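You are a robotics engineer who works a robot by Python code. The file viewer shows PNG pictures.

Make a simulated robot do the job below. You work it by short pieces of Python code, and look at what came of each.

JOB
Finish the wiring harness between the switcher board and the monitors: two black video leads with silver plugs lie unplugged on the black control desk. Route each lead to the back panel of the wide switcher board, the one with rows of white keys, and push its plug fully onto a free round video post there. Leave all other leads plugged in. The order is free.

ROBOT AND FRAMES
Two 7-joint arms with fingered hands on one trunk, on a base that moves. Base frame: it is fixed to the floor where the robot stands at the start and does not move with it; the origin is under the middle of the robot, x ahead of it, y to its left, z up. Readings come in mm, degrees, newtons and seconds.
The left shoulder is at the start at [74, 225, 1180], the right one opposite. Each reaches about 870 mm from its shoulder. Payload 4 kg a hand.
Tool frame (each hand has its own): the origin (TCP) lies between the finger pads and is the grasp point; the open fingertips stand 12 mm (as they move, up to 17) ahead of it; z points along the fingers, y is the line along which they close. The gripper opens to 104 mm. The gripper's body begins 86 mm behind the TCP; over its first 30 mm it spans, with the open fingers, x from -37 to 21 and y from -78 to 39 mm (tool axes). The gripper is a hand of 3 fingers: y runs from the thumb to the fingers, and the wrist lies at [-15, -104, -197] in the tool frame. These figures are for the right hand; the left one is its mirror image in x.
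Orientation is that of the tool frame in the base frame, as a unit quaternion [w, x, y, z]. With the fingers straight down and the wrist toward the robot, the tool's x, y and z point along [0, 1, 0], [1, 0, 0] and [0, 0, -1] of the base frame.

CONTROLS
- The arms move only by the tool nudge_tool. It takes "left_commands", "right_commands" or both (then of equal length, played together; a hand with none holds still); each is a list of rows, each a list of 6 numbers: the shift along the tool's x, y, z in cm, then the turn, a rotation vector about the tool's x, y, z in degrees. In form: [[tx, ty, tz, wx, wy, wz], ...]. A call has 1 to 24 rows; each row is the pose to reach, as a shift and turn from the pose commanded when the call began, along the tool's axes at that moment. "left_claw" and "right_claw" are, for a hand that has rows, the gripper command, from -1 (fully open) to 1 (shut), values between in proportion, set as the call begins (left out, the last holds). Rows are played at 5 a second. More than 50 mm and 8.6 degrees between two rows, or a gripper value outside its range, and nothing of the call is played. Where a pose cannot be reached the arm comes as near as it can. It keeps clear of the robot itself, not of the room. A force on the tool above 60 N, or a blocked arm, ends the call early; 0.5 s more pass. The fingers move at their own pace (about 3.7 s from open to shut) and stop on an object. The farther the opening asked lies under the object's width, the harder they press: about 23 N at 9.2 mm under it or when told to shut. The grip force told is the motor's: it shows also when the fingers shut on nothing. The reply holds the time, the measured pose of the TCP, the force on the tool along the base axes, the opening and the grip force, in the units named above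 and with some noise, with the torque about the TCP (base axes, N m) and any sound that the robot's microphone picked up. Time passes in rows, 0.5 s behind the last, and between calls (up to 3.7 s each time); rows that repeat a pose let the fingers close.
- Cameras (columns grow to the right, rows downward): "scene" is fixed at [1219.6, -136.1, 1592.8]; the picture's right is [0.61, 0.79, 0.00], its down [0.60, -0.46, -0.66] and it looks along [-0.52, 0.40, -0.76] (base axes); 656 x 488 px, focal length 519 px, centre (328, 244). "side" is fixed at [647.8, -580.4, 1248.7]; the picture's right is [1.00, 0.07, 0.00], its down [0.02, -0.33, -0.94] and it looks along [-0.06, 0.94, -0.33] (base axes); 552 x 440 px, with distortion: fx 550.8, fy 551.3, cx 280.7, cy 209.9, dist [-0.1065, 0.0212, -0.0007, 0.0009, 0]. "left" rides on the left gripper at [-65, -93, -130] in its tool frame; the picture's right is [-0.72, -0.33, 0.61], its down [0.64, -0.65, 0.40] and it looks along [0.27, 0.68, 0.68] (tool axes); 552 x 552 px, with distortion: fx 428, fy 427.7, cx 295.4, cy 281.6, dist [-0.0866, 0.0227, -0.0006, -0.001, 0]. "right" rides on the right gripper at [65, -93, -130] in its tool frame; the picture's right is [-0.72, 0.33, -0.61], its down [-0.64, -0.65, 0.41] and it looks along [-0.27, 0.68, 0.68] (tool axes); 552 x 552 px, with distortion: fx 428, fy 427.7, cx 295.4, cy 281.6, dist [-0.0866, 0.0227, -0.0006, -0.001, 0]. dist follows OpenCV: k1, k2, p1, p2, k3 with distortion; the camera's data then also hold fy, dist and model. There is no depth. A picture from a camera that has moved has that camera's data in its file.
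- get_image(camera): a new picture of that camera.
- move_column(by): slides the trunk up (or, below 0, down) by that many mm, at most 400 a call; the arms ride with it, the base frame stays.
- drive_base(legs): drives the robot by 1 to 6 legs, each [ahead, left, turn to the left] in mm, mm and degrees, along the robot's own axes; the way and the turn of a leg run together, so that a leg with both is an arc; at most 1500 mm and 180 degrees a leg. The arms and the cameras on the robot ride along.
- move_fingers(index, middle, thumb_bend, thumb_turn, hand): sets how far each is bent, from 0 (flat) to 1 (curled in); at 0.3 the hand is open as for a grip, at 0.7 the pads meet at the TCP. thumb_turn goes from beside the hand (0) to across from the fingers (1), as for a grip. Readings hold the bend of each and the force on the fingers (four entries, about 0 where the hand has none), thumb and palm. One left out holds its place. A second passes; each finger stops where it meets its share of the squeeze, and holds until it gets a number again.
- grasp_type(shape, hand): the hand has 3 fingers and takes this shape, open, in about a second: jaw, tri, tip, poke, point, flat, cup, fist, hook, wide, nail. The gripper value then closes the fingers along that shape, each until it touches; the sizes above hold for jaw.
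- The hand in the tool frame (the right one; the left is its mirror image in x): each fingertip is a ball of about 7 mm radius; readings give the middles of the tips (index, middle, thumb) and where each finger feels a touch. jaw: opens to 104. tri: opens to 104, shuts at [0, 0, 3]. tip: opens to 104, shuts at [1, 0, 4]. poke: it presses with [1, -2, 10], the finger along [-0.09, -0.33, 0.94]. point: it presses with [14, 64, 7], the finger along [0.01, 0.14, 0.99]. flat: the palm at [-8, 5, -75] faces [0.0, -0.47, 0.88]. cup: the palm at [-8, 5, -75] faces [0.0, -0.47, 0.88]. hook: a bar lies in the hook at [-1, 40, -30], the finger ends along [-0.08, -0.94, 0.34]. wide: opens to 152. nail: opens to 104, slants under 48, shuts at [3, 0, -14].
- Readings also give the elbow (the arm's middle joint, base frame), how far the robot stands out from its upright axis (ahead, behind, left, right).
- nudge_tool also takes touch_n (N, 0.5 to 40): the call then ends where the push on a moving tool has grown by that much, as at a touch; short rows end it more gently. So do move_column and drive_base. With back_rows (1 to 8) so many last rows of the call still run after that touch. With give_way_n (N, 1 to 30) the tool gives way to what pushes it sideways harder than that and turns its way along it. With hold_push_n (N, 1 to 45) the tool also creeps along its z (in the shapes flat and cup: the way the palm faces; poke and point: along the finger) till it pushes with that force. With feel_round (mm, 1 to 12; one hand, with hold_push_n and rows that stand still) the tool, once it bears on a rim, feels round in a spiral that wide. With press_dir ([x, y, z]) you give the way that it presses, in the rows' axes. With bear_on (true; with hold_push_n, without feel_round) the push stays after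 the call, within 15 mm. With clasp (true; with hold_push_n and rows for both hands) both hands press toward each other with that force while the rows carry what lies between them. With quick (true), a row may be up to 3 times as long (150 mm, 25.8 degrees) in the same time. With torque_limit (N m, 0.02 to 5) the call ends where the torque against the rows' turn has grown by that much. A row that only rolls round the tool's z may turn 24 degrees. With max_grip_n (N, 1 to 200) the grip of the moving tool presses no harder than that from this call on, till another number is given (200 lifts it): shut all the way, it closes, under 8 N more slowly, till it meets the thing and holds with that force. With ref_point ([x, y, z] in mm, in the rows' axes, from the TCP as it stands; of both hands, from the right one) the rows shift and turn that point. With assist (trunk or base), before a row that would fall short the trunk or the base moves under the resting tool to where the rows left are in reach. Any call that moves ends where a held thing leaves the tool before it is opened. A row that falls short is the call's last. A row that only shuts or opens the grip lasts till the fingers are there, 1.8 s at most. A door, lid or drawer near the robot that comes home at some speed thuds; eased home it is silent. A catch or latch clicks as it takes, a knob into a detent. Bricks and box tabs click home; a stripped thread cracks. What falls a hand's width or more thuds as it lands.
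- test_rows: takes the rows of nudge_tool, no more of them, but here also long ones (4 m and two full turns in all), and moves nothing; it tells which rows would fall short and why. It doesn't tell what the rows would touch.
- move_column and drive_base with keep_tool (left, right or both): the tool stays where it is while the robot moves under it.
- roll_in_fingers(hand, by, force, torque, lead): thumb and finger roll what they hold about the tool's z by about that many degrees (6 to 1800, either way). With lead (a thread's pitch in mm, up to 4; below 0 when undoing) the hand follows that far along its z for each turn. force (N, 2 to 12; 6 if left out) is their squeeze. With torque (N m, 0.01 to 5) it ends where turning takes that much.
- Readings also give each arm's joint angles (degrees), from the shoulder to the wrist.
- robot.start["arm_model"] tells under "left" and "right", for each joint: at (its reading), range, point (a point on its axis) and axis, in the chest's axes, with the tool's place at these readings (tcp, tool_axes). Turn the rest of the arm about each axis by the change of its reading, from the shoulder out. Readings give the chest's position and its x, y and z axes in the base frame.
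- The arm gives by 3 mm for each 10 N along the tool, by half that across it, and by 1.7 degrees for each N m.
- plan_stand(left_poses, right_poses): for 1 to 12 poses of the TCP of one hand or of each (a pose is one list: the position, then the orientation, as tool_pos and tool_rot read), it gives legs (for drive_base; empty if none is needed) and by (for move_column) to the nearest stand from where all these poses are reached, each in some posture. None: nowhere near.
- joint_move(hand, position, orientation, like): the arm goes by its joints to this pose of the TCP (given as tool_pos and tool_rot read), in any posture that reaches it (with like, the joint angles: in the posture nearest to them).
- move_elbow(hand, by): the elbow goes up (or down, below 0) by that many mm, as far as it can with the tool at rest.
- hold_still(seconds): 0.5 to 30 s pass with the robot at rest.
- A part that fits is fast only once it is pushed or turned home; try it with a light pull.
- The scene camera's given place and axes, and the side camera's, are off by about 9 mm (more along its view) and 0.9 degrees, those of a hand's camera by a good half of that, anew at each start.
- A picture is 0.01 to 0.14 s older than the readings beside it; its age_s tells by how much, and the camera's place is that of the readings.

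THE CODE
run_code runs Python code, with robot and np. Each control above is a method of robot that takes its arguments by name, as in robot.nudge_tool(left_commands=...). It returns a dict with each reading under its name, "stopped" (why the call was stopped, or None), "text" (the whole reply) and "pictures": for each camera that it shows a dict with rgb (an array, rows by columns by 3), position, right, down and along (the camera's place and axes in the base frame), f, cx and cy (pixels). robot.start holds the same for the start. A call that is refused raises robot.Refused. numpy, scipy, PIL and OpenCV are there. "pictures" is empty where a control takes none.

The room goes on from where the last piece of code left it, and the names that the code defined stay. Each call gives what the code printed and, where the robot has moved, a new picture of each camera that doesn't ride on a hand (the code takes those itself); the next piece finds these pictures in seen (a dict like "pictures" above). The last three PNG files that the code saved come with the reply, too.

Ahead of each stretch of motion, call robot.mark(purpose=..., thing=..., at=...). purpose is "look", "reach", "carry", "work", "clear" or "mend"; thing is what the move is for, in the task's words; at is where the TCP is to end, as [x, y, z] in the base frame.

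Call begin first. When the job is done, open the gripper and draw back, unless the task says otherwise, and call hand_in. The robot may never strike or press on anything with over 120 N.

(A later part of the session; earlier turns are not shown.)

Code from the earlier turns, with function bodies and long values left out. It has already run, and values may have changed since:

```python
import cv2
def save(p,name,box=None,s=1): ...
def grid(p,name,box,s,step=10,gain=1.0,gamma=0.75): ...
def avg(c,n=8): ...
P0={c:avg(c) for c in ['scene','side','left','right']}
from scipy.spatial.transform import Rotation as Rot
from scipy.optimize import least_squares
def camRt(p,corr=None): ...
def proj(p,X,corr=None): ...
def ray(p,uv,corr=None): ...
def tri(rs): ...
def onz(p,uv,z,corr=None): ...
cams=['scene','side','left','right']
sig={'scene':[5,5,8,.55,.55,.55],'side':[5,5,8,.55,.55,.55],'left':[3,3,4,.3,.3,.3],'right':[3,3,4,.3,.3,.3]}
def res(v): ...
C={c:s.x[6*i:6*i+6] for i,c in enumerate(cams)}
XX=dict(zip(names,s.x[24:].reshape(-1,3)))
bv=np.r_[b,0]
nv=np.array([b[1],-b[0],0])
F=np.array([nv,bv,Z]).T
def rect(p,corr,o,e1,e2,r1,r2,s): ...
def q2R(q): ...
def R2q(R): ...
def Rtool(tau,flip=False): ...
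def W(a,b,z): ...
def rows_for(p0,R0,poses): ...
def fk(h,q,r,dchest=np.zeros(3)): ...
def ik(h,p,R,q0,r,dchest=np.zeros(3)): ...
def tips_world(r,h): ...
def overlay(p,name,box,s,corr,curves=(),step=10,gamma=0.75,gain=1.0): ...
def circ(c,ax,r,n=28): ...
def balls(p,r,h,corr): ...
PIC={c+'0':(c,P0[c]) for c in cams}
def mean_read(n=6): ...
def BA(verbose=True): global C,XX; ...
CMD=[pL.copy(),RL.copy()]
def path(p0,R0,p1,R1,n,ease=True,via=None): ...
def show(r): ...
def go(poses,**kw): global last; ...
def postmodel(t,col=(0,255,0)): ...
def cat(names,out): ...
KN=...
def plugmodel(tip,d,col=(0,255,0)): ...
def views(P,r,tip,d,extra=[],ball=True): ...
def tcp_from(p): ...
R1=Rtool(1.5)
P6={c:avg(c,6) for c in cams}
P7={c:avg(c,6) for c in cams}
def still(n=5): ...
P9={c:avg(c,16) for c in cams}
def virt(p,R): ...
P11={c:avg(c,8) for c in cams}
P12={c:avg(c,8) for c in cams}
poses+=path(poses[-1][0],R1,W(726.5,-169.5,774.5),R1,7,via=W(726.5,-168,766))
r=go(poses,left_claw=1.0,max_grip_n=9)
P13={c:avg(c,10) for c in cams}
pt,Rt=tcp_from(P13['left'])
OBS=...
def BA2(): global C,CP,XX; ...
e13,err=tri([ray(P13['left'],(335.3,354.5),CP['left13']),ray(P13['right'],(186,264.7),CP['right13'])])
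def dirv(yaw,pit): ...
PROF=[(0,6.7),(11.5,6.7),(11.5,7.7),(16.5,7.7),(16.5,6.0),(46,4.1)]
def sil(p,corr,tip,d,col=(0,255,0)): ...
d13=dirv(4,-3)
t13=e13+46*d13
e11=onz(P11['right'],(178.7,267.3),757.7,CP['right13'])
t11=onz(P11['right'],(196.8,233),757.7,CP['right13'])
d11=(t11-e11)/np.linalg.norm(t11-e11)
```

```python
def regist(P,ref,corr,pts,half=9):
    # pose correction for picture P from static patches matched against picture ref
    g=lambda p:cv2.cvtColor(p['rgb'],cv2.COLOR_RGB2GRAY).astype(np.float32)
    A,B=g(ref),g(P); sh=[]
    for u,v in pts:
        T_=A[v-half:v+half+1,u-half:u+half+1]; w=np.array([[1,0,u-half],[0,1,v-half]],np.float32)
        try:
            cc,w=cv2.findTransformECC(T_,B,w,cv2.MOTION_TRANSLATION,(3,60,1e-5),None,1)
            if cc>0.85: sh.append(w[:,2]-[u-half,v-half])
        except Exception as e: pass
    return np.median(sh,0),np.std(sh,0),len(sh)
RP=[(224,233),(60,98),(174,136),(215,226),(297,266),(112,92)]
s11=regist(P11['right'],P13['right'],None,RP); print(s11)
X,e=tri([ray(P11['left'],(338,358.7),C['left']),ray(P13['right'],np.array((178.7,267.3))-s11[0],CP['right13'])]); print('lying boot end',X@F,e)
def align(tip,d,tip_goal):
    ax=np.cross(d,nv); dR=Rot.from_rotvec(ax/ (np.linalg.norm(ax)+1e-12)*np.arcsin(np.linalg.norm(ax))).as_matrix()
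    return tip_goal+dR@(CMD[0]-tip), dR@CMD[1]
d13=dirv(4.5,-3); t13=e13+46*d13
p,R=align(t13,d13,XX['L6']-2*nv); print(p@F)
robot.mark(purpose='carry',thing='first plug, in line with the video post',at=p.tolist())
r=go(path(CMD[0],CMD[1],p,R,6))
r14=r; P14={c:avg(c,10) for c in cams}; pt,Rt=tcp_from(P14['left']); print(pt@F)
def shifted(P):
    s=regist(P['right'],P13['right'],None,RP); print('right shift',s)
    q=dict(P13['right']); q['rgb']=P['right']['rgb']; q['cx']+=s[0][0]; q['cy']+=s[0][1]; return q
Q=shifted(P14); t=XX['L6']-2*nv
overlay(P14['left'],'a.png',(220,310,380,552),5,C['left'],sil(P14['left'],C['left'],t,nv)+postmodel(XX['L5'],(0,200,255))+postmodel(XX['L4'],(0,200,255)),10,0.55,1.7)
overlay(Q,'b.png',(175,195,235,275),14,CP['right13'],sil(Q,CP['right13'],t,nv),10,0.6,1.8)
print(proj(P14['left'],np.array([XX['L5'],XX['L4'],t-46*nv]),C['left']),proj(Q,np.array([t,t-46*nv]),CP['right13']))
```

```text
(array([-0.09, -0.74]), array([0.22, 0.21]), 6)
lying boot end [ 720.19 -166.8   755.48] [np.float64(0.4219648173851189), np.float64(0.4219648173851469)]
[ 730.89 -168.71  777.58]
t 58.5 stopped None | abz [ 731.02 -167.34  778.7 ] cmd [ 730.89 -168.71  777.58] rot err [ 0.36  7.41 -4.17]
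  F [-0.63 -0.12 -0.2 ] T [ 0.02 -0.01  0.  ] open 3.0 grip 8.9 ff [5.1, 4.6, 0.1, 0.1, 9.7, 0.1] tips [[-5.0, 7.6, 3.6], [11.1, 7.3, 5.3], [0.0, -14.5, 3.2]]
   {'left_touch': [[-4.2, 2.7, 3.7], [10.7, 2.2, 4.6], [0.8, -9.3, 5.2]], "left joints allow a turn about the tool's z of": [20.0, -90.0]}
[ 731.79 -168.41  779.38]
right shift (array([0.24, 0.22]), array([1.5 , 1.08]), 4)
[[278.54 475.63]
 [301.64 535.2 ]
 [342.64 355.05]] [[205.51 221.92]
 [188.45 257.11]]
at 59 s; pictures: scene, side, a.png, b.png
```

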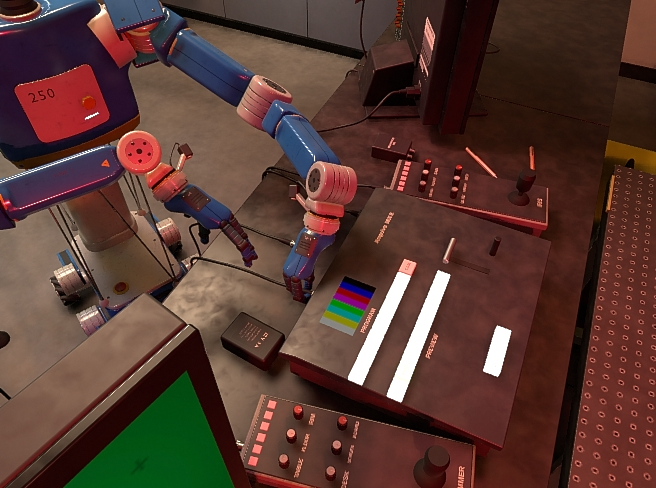

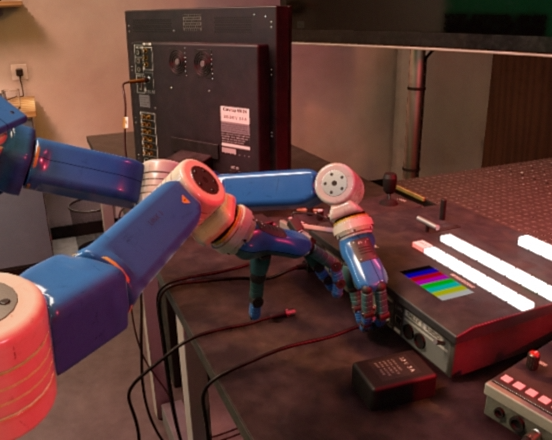

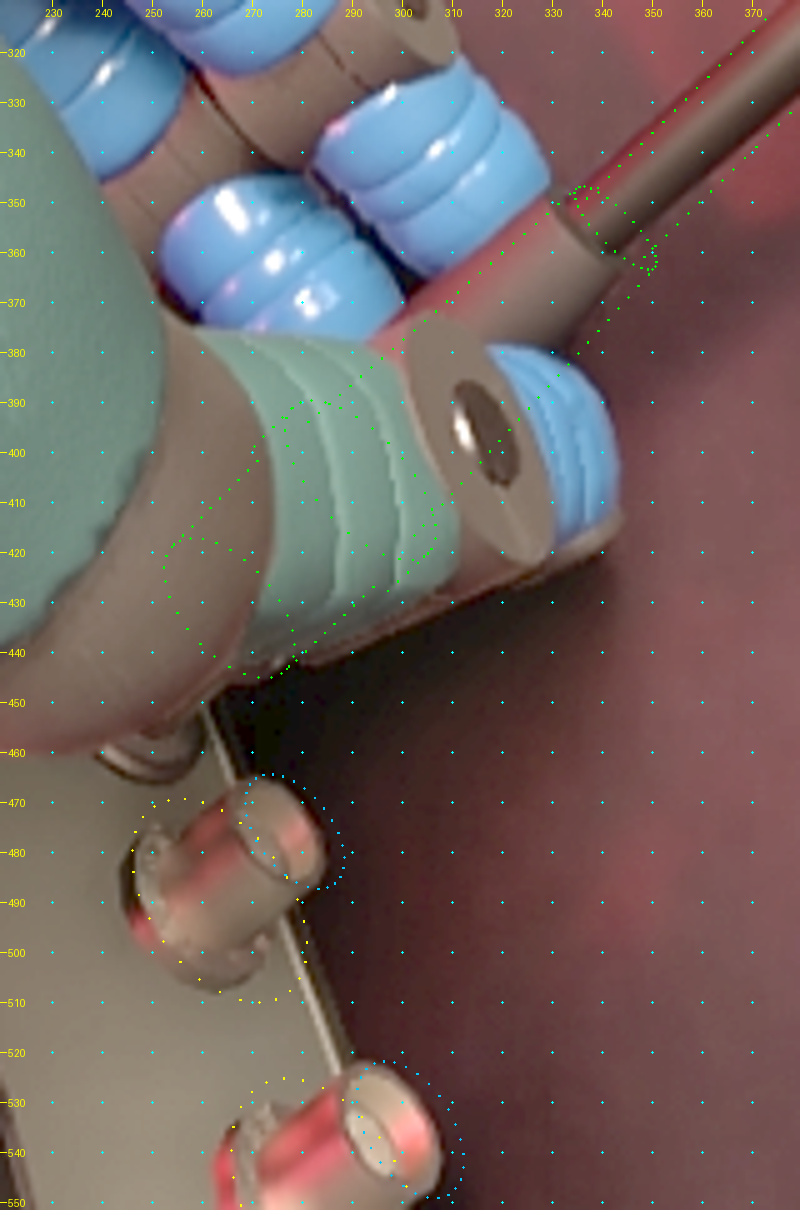

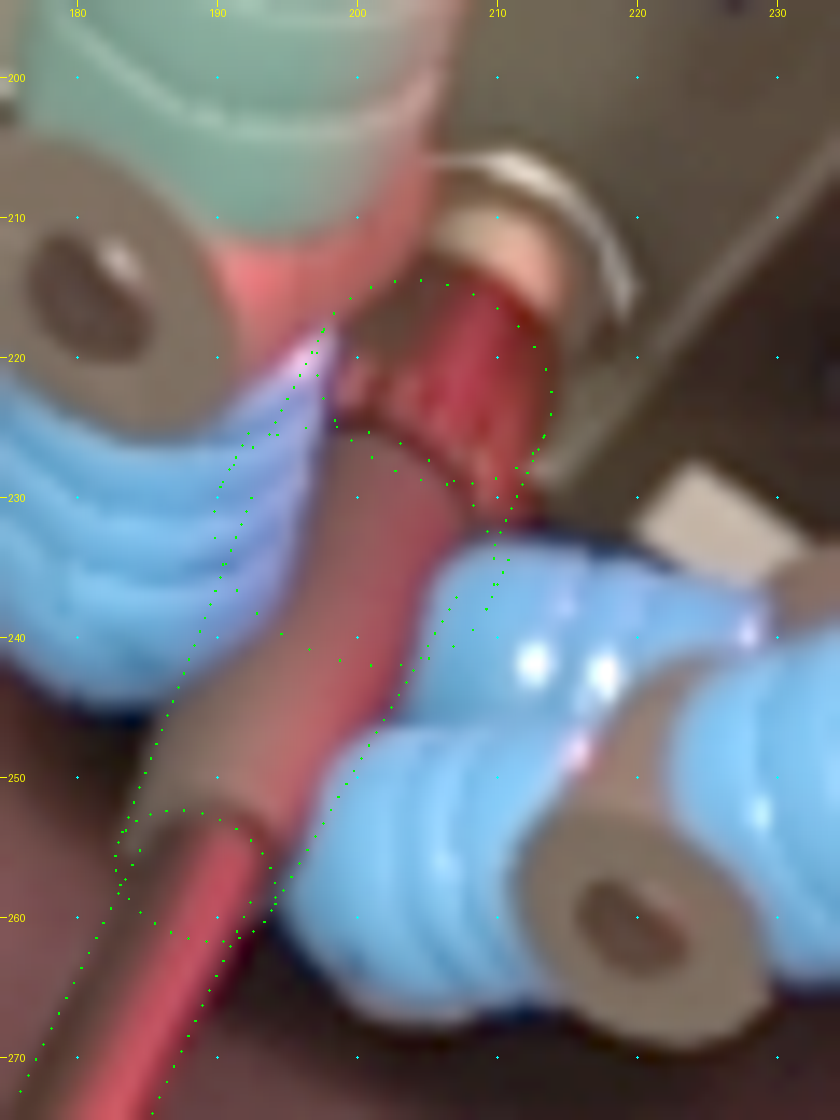

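```python
def regleft(p,o):
    f=lambda v:np.r_[v/[.7,.7,.7,.12,.12,.12],np.concatenate([(proj(p,XX[k],C['left']+v)-uv)/0.4 for k,uv in o.items()])]
    s=least_squares(f,np.zeros(6)); return C['left']+s.x
c14=regleft(P14['left'],dict(L5=(275.3,476),L4=(297.7,535.2)))
e14,err=tri([ray(P14['left'],(335.5,354.3),c14),ray(Q,(188.7,256.3),CP['right13'])]); print('boot end',e14@F,err,'post',XX['L6']@F)
# carried over from the previous fit through the hand camera's own displacement
Ra,ta=camRt(P13['left'],CP['left13']); Rb,tb=camRt(P14['left'],c14)
t14=Rb@Ra.T@(t13-ta)+tb; d14=Rb@Ra.T@d13; print(t14@F,d14@F,(t14-46*d14)@F)
overlay(P14['left'],'a.png',(230,320,370,470),7,c14,sil(P14['left'],c14,t14,d14)+postmodel(XX['L6'],(0,200,255)),10,0.55,1.7)
overlay(Q,'b.png',(175,195,235,275),14,CP['right13'],sil(Q,CP['right13'],t14,d14),10,0.6,1.8)
```

```text
boot end [ 718.28 -165.97  771.93] [np.float64(0.5635758677655032), np.float64(0.5635758677655314)] post [ 766.14 -165.89  770.72]
[ 764.84 -166.41  771.22] [1. 0. 0.] [ 718.84 -166.63  771.2 ]
at 59 s; pictures: a.png, b.png
```

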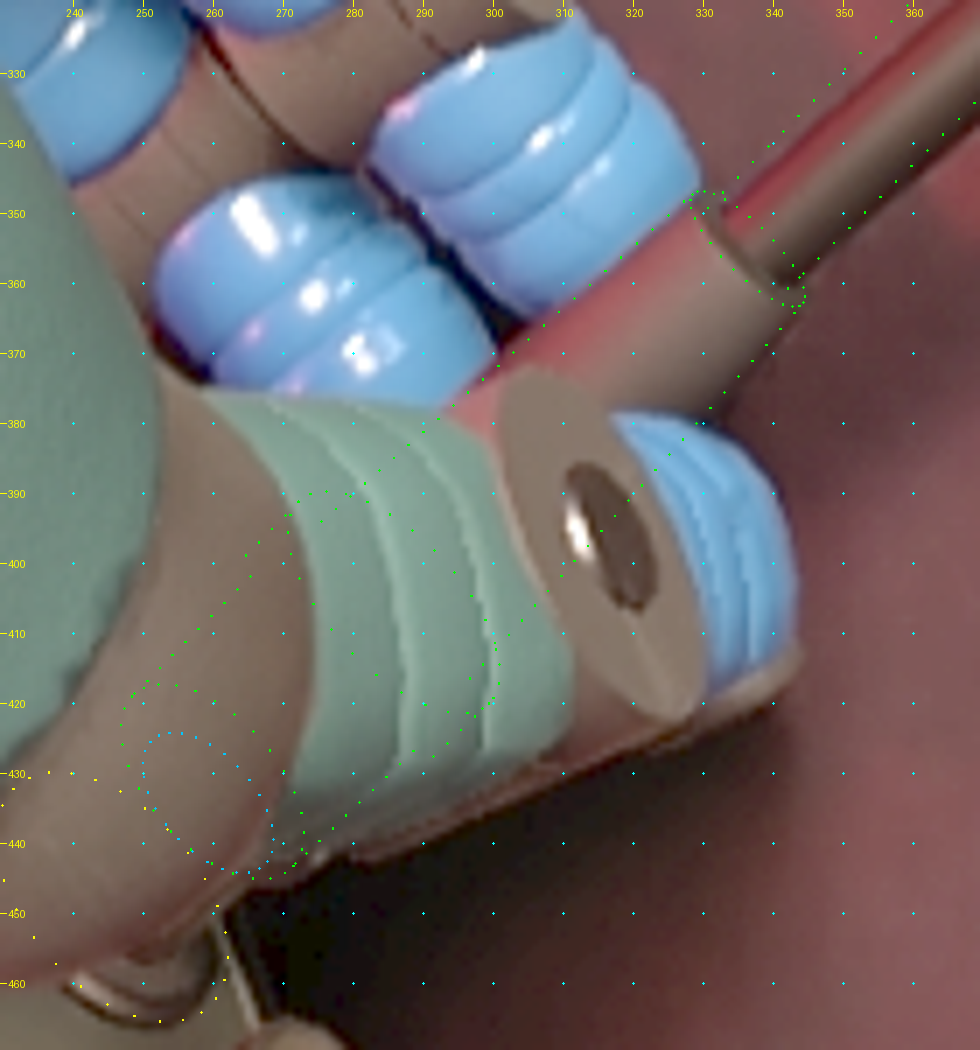

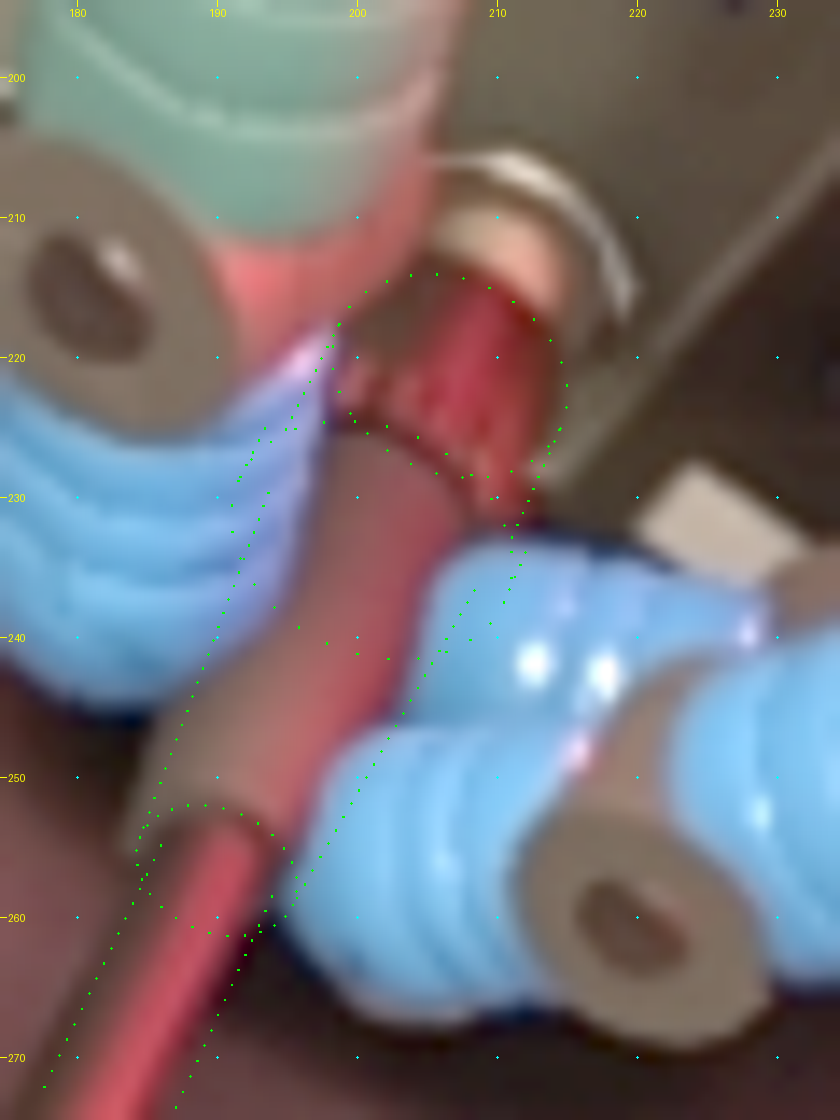

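```python
RA=CMD[1].copy(); pA=CMD[0]+W(0,-0.2,-0.8)
robot.mark(purpose='work',thing='first plug, onto the free round video post',at=W(742,-167.5,778).tolist())
r=go([(pA+nv*0.9*i,RA) for i in range(0,16)],touch_n=3)
r15=r; P15={c:avg(c,10) for c in cams}; pt,Rt=tcp_from(P15['left']); print(pt@F)
RP=[(60,98),(146,141),(174,136),(297,266),(112,92),(91,137),(122,122),(141,171)]
Q=shifted(P15); t=XX['L6']
overlay(P15['left'],'a.png',(220,310,380,552),5,C['left'],postmodel(XX['L5'],(0,200,255))+postmodel(XX['L4'],(0,200,255)),10,0.55,1.7)
overlay(Q,'b.png',(175,195,235,275),14,CP['right13'],sil(Q,CP['right13'],t,nv),10,0.6,1.8)
print(proj(P15['left'],np.array([XX['L5'],XX['L4'],t-46*nv]),C['left']),proj(Q,np.array([t,t-46*nv]),CP['right13']))
```

```text
t 60.6 stopped stopped in row 8 (left hand): the force on the tool changed by as much as was asked; the commanded pose now lies on the row's line, as far along as the tool got | abz [ 734.33 -167.06  777.8 ] cmd [ 744.39 -168.91  776.78] rot err [ 0.36  7.41 -4.17]
  F [-0.81 -0.25 -0.2 ] T [ 0.    0.   -0.02] open 2.6 grip 9.1 ff [5.1, 4.8, 0.1, 0.1, 9.8, 0.0] tips [[-5.0, 7.6, 3.6], [11.1, 7.3, 5.3], [0.2, -14.5, 3.9]]
   {'left_touch': [[-5.3, 1.6, 3.3], [11.7, 2.5, 4.6], [0.9, -9.2, 4.6]], "left joints allow a turn about the tool's z of": [20.0, -90.0], 'stopped in row 8 (left hand)': "the force on the tool changed by as much as was asked; the commanded pose now lies on the row's line, as far along as the tool got"}
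[ 734.68 -168.58  777.9 ]
right shift (array([ 0.05, -0.06]), array([1.14, 0.85]), 8)
[[280.94 471.46]
 [304.63 531.44]
 [342.07 352.76]] [[205.98 220.27]
 [189.08 255.13]]
at 61 s; pictures: scene, side, a.png, b.png
```

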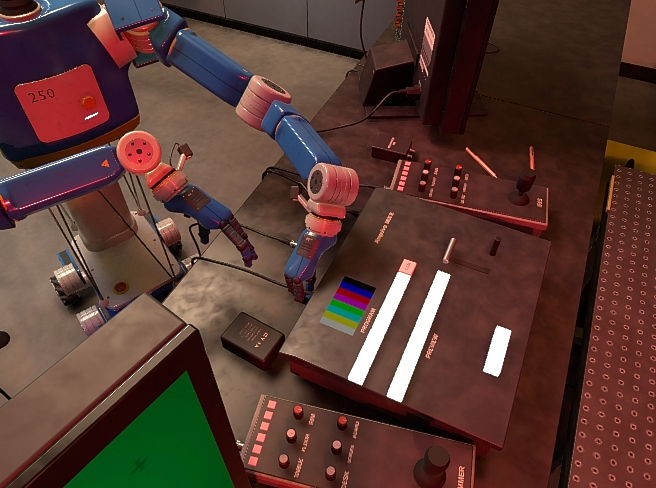

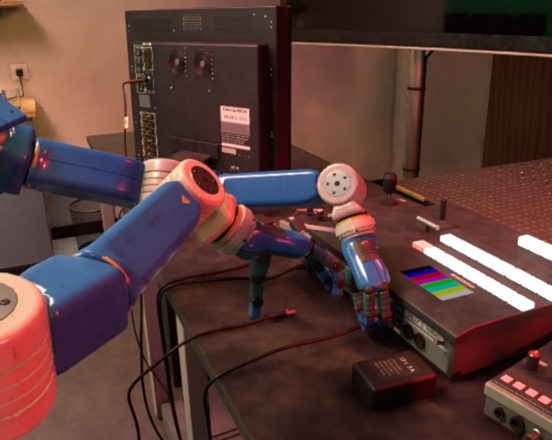

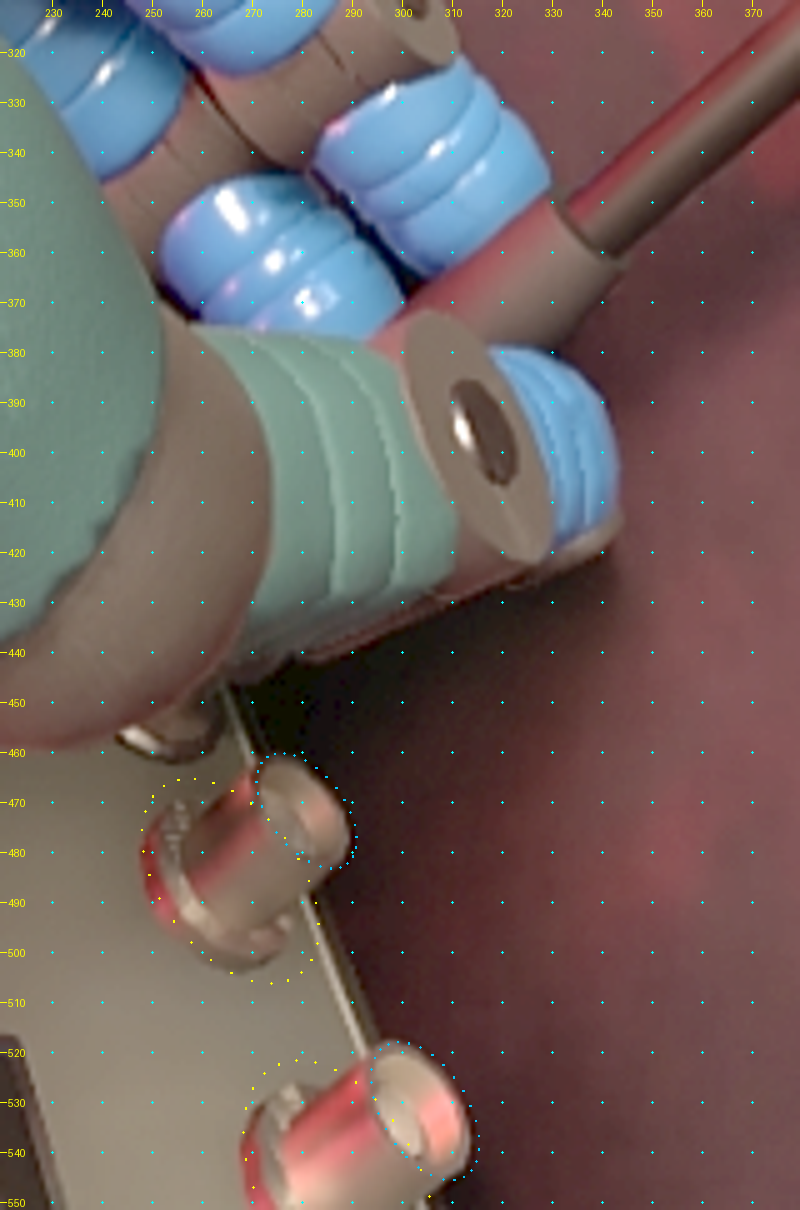

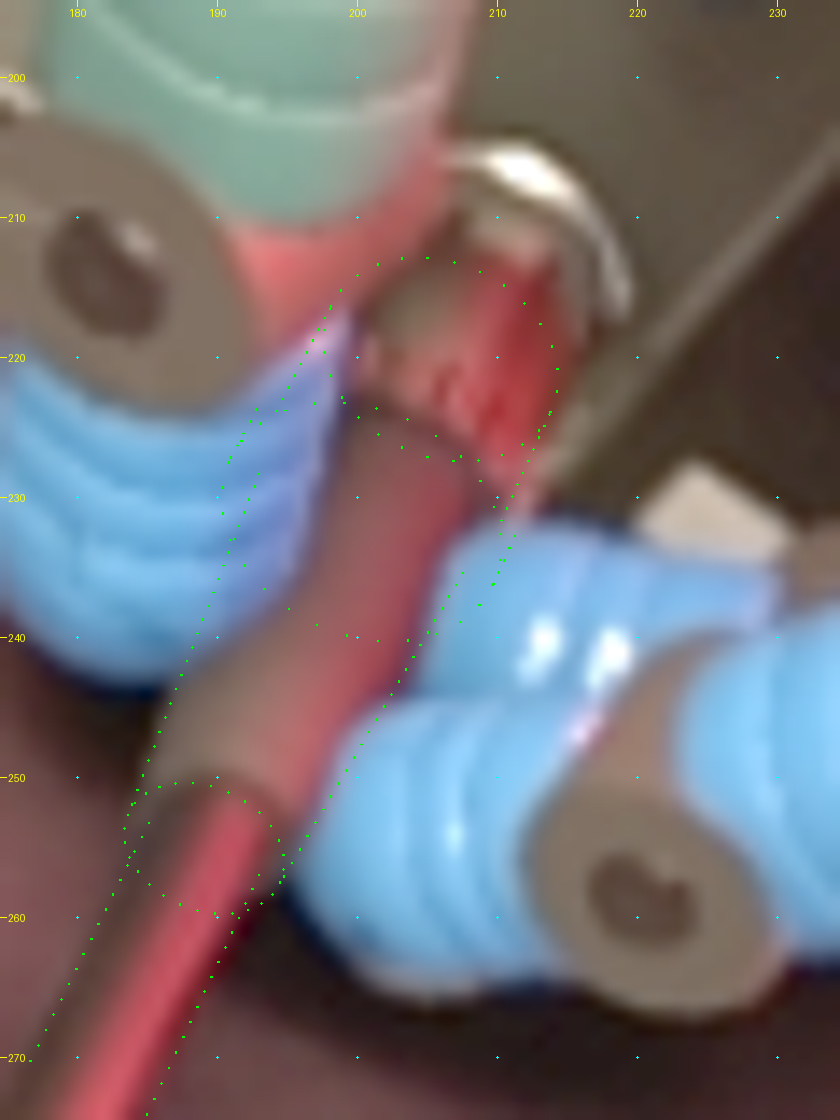

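```python
def plug_from(P,o):
    c=regleft(P['left'],o); Rb,tb=camRt(P['left'],c); return c,Rb@Ra.T@(t13-ta)+tb,Rb@Ra.T@d13
c15,t15,d15=plug_from(P15,dict(L5=(280.2,471.8),L4=(303.7,531.3))); print(t15@F,d15@F)
e15,err=tri([ray(P15['left'],(335.8,354.3),c15),ray(Q,(190,254.6),CP['right13'])]); print('boot end',e15@F,err)
# the first try, for comparison
for k,uv in (('left7',(335.3,354.3)),('left9',(340.8,350.8))):
    for z in (767,768.5,770): print(k,onz(PIC[k][1],uv,z,CP[k])@F)
overlay(Q,'c1.png',(190,200,225,240),16,CP['right13'],sil(Q,CP['right13'],XX['L6']+1.8*nv,nv),10,0.6,1.6)
grid(Q,'c2.png',(190,200,225,240),16,10,1.6,0.6)
cat(['c1.png','c2.png'],'b.png')
overlay(P15['left'],'a.png',(235,410,305,480),13,c15,sil(P15['left'],c15,XX['L6']+1.8*nv,nv)+postmodel(XX['L6'],(0,200,255)),10,0.55,2)
```

```text
[ 768.37 -166.97  770.43] [1. 0. 0.]
boot end [ 721.93 -166.74  770.61] [np.float64(0.5243522117505847), np.float64(0.5243522117504084)]
left7 [ 722.12 -167.8   767.  ]
left7 [ 721.49 -166.77  768.5 ]
left7 [ 720.87 -165.74  770.  ]
left9 [ 721.46 -166.61  767.  ]
left9 [ 720.9  -165.57  768.5 ]
left9 [ 720.33 -164.54  770.  ]
at 61 s; pictures: b.png, a.png
```

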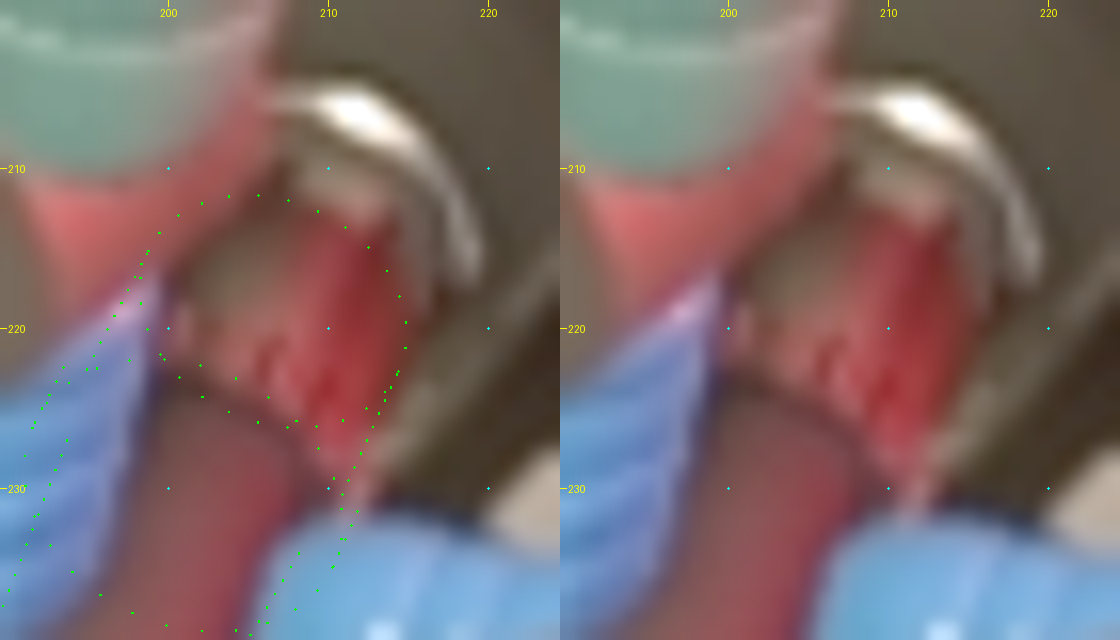

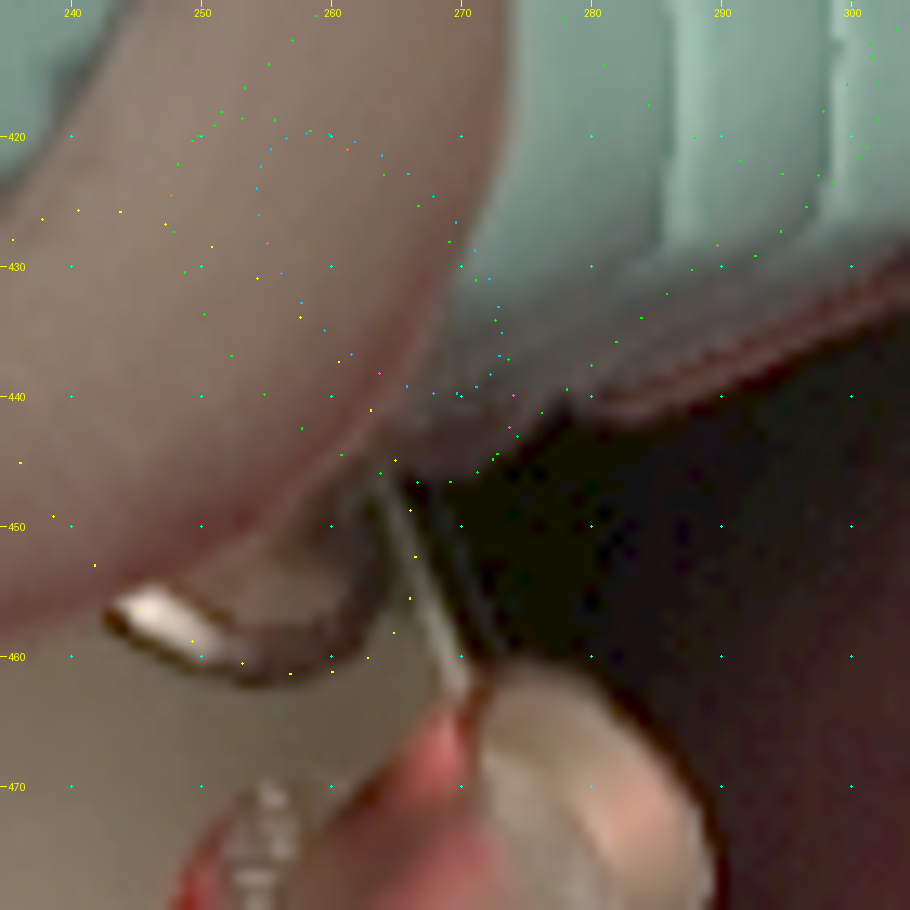

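```python
CMD[0]=pA+nv*3.5
pd=(RA.T@nv).tolist()
r=go([(CMD[0]+0.5*bv,RA)]*10,hold_push_n=9,press_dir=pd)
r16=r; P16={c:avg(c,10) for c in cams}; pt,Rt=tcp_from(P16['left']); print(pt@F)
def look2(P,depth,post='L6',nb=('L5','L4')):
    Q=shifted(P); t=XX[post]+depth*nv; u=proj(Q,XX[post],CP['right13']).astype(int)
    overlay(P['left'],'a.png',(220,310,380,552),5,C['left'],postmodel(XX[nb[0]],(0,200,255))+postmodel(XX[nb[1]],(0,200,255)),10,0.55,1.7)
    overlay(Q,'b.png',(u[0]-35,u[1]-25,u[0]+30,u[1]+55),14,CP['right13'],sil(Q,CP['right13'],t,nv),10,0.6,1.6)
    print(proj(P['left'],np.array([XX[nb[0]],XX[nb[1]],t-46*nv]),C['left']),proj(Q,np.array([t,t-46*nv]),CP['right13']))
    return Q
Q=look2(P16,1.8)
```

```text
t 62.8 stopped None | abz [ 735.26 -167.66  778.9 ] cmd [ 734.39 -168.41  776.78] rot err [ 0.4   7.52 -4.28]
  F [-8.49  0.21 -0.8 ] T [-0.04  0.07  0.01] open 3.3 grip 9.1 ff [5.6, 4.8, 0.0, 0.0, 10.6, 0.1] tips [[-6.3, 7.4, 3.9], [11.1, 7.3, 5.3], [0.1, -14.3, 3.3]]
   {'left_mean force': [-6.76, -3.11, -0.05], 'left_touch': [[-5.3, 1.8, 3.2], [11.1, 2.5, 4.8], [1.4, -9.0, 4.6]], 'right_mean force': [-0.03, 0.04, 0.12], "left joints allow a turn about the tool's z of": [10.0, -90.0]}
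[ 737.3  -169.58  778.31]
right shift (array([-0.18,  0.35]), array([0.63, 0.48]), 8)
[[287.27 469.93]
 [312.   530.17]
 [345.44 353.42]] [[206.34 219.47]
 [189.59 254.03]]
at 63 s; pictures: scene, side, a.png, b.png
```

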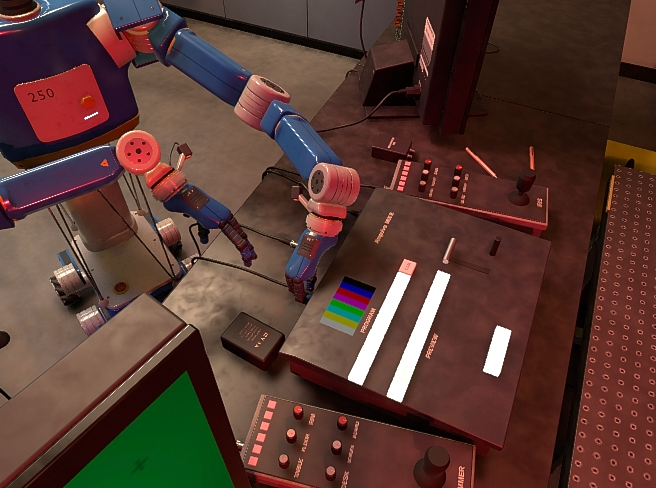

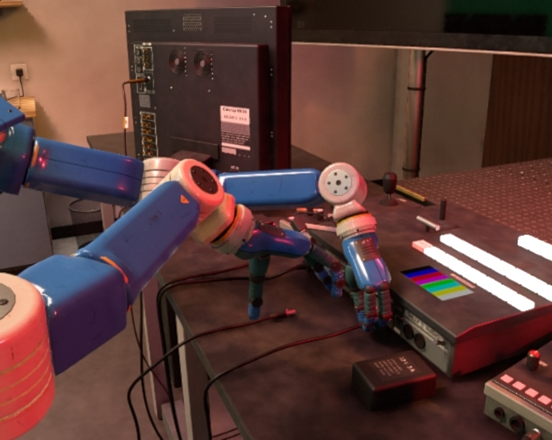

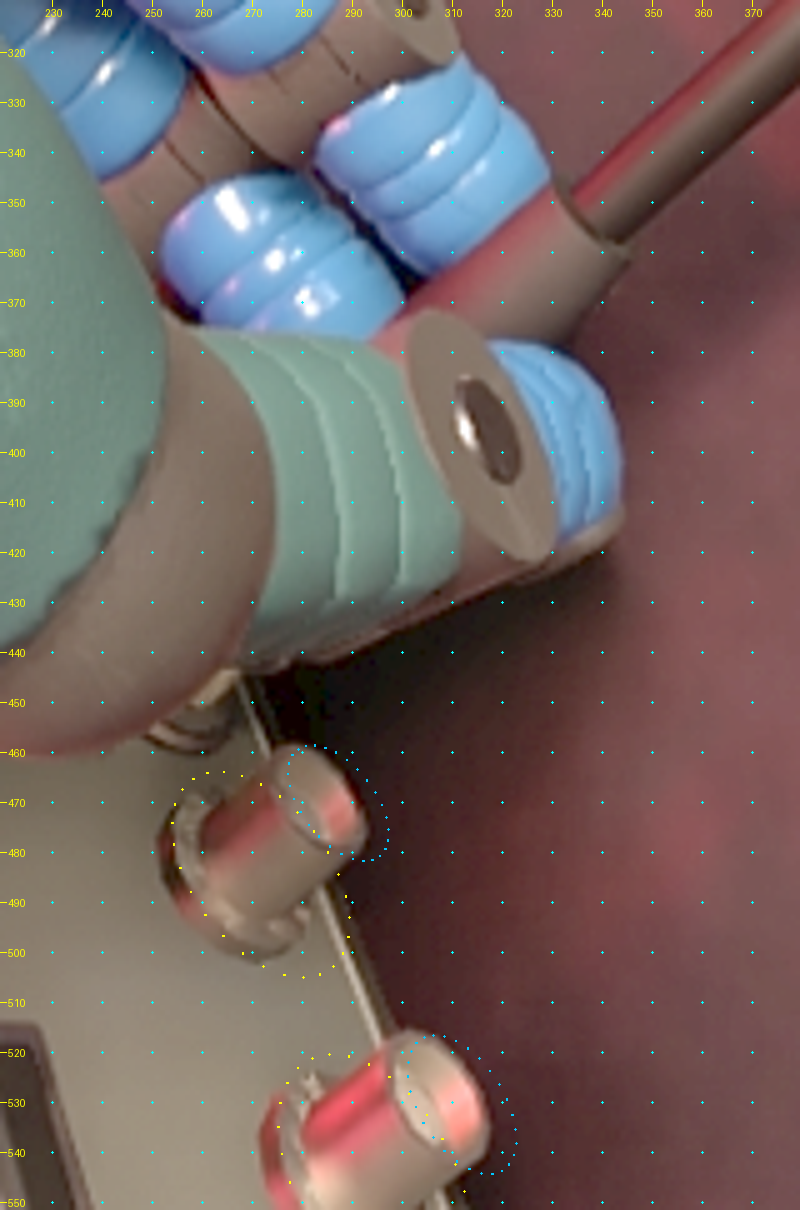

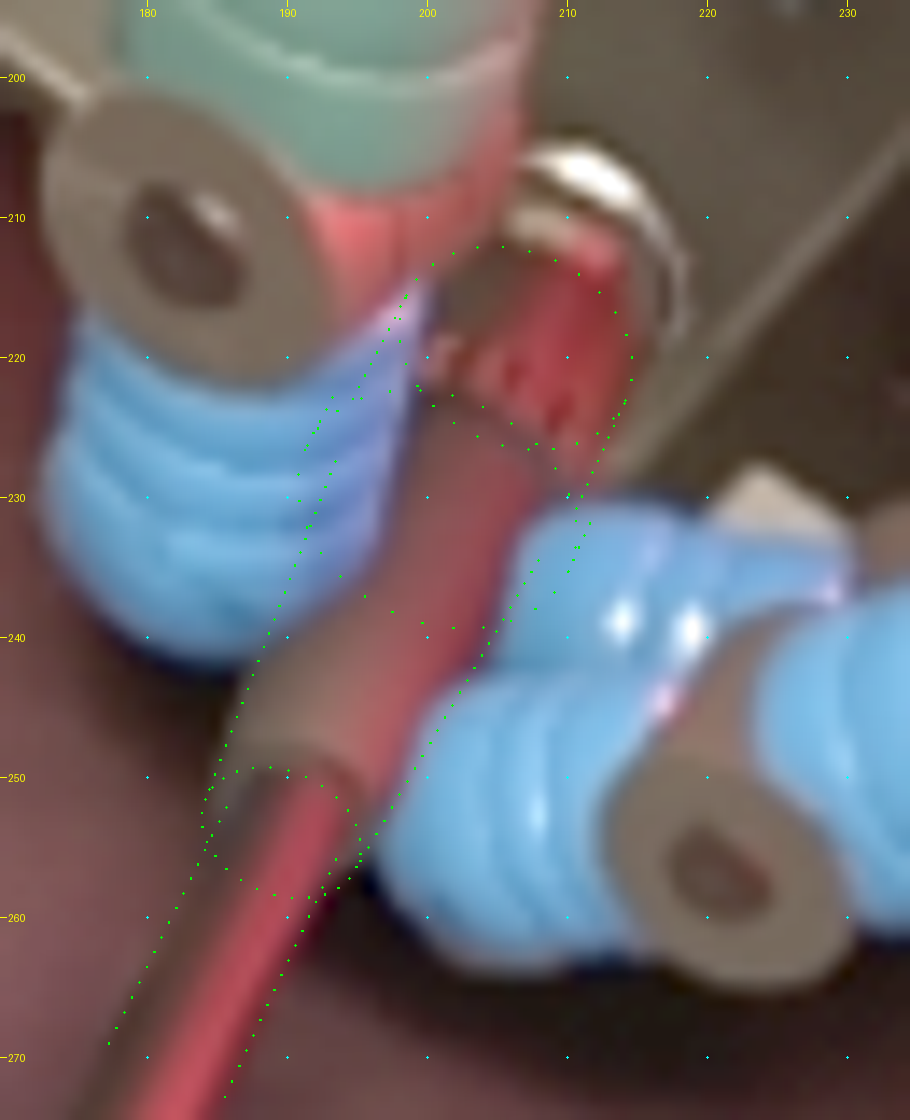

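```python
rs=still(8)
grid(P0['left'],'c1.png',(322,405,372,450),12,10,1.3,0.7)
grid(P0['right'],'c2.png',(290,192,330,237),12,10,1.3,0.7)
cat(['c1.png','c2.png'],'a.png')
P17={c:avg(c,16) for c in ['left','right']}
c17,t17,d17=plug_from(P17,dict(L5=(283.5,469.3),L4=(307.8,529.3))); print(t17@F)
overlay(P17['left'],'c1.png',(240,425,290,470),12,c17,sil(P17['left'],c17,XX['L6']+2.3*nv,nv)+postmodel(XX['L6'],(0,200,255)),10,0.55,2)
grid(P17['right'],'c2.png',(190,195,230,240),12,10,1.6,0.6)
cat(['c1.png','c2.png'],'b.png')
```

```text
t 66.9
[[  -8.08    1.09   -0.27   51.05   74.79    0.    735.26 -167.66  778.9 ]
 [  -8.93    1.19    0.33   14.07   26.5    40.    735.26 -167.66  778.9 ]
 [  -8.75    0.62    0.02  -16.56   54.09    0.    735.26 -167.66  778.9 ]
 [  -8.7     0.84    0.34   23.45   44.16   10.    735.26 -167.66  778.9 ]
 [  -8.16    1.15    0.1   -12.97   18.21   10.    735.26 -167.66  778.9 ]
 [  -8.46    1.23   -0.31   19.31   57.68   50.    735.26 -167.66  778.9 ]
 [  -8.27    0.66    0.17   27.59   30.64   30.    735.26 -167.66  778.9 ]
 [  -8.64    0.89   -0.04   41.67   57.13    0.    735.26 -167.66  778.9 ]]
mean [-8.5   0.96  0.04] [18.45 45.4  17.5 ] [ 735.26 -167.66  778.9 ]
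[ 770.51 -167.45  769.92]
at 67 s; pictures: scene, side, a.png, b.png
```

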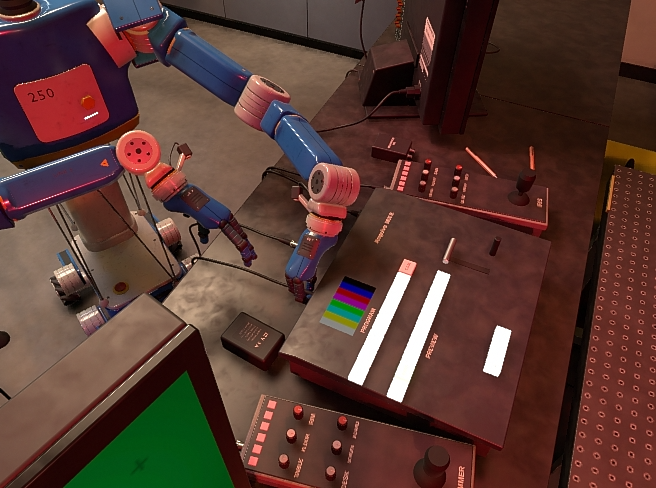

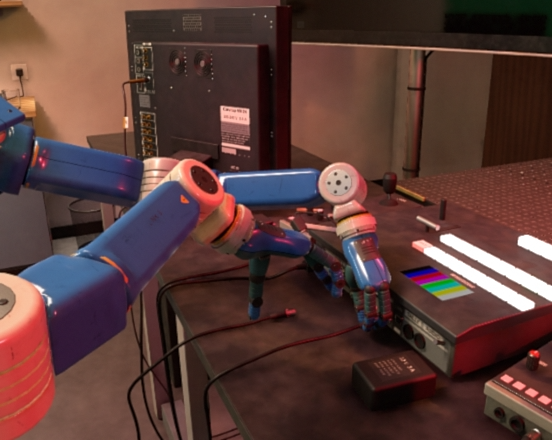

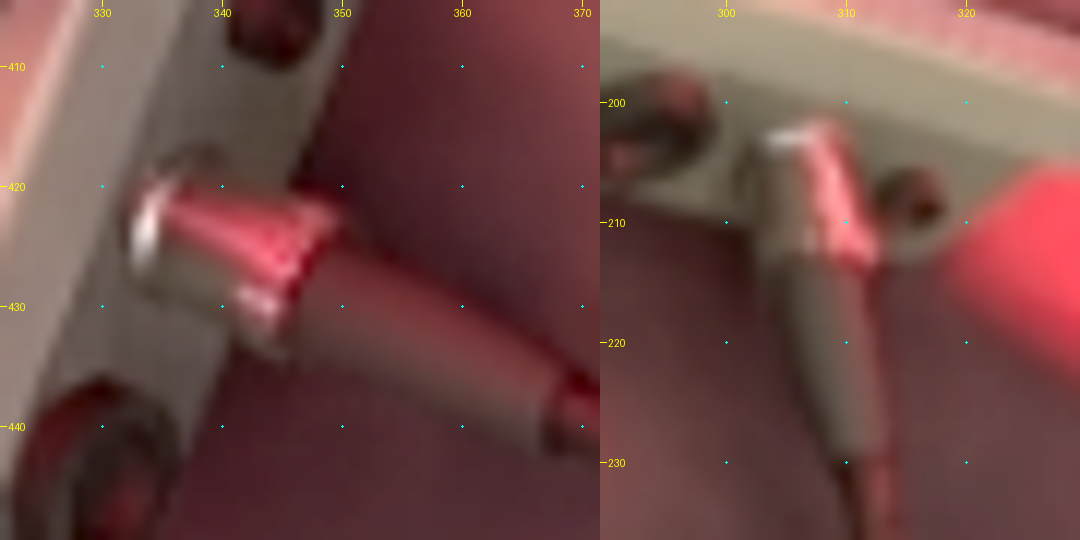

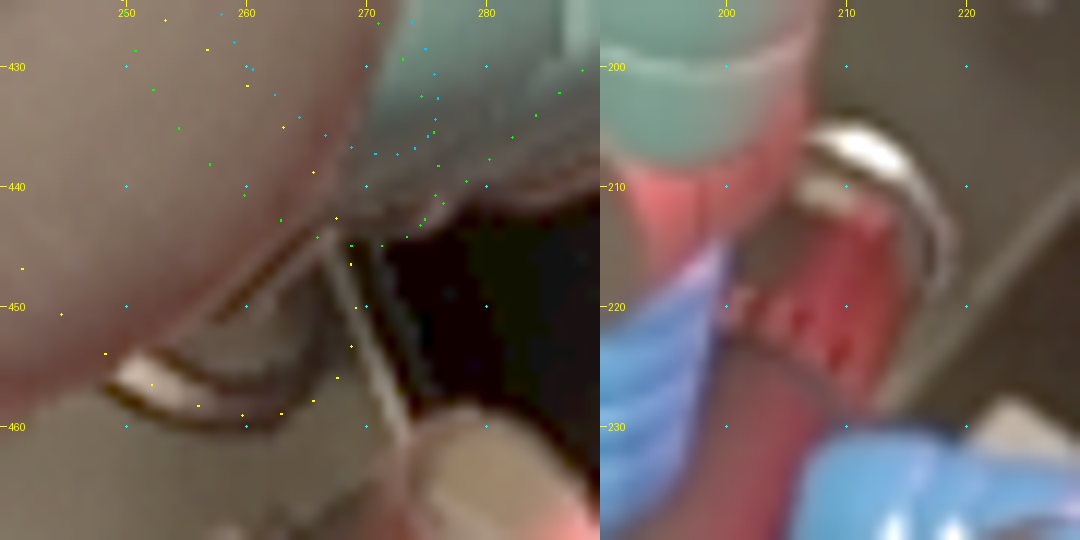

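```python
r=go([(CMD[0].copy(),RA)]*12,hold_push_n=16,press_dir=pd,left_claw=1.0,max_grip_n=15)
r18=r; P18={c:avg(c,10) for c in cams}; pt,Rt=tcp_from(P18['left']); print(pt@F)
Q=look2(P18,2.3)
```

```text
t 69.6 stopped None | abz [ 740.83 -168.25  778.4 ] cmd [ 734.39 -168.41  776.78] rot err [ 0.44  7.74 -4.16]
  F [-14.32  -0.1    0.  ] T [-0.02  0.08  0.04] open 1.9 grip 14.6 ff [9.1, 8.7, 0.0, 0.1, 16.8, 0.1] tips [[-7.7, 7.5, 3.5], [11.2, 7.3, 4.0], [-1.0, -13.5, 4.3]]
   {'left_mean force': [-10.95, -5.27, 0.13], 'left_touch': [[-7.5, 3.0, 3.7], [12.3, 1.8, 5.2], [0.0, -7.5, 5.8]], 'right_mean force': [0.07, -0.03, 0.01], "left joints allow a turn about the tool's z of": [10.0, -90.0]}
[ 739.92 -168.56  777.67]
right shift (array([-0.46,  0.36]), array([0.31, 0.35]), 8)
[[289.32 463.18]
 [314.39 523.1 ]
 [347.15 347.28]] [[206.23 219.14]
 [189.51 253.62]]
at 70 s; pictures: scene, side, a.png, b.png
```

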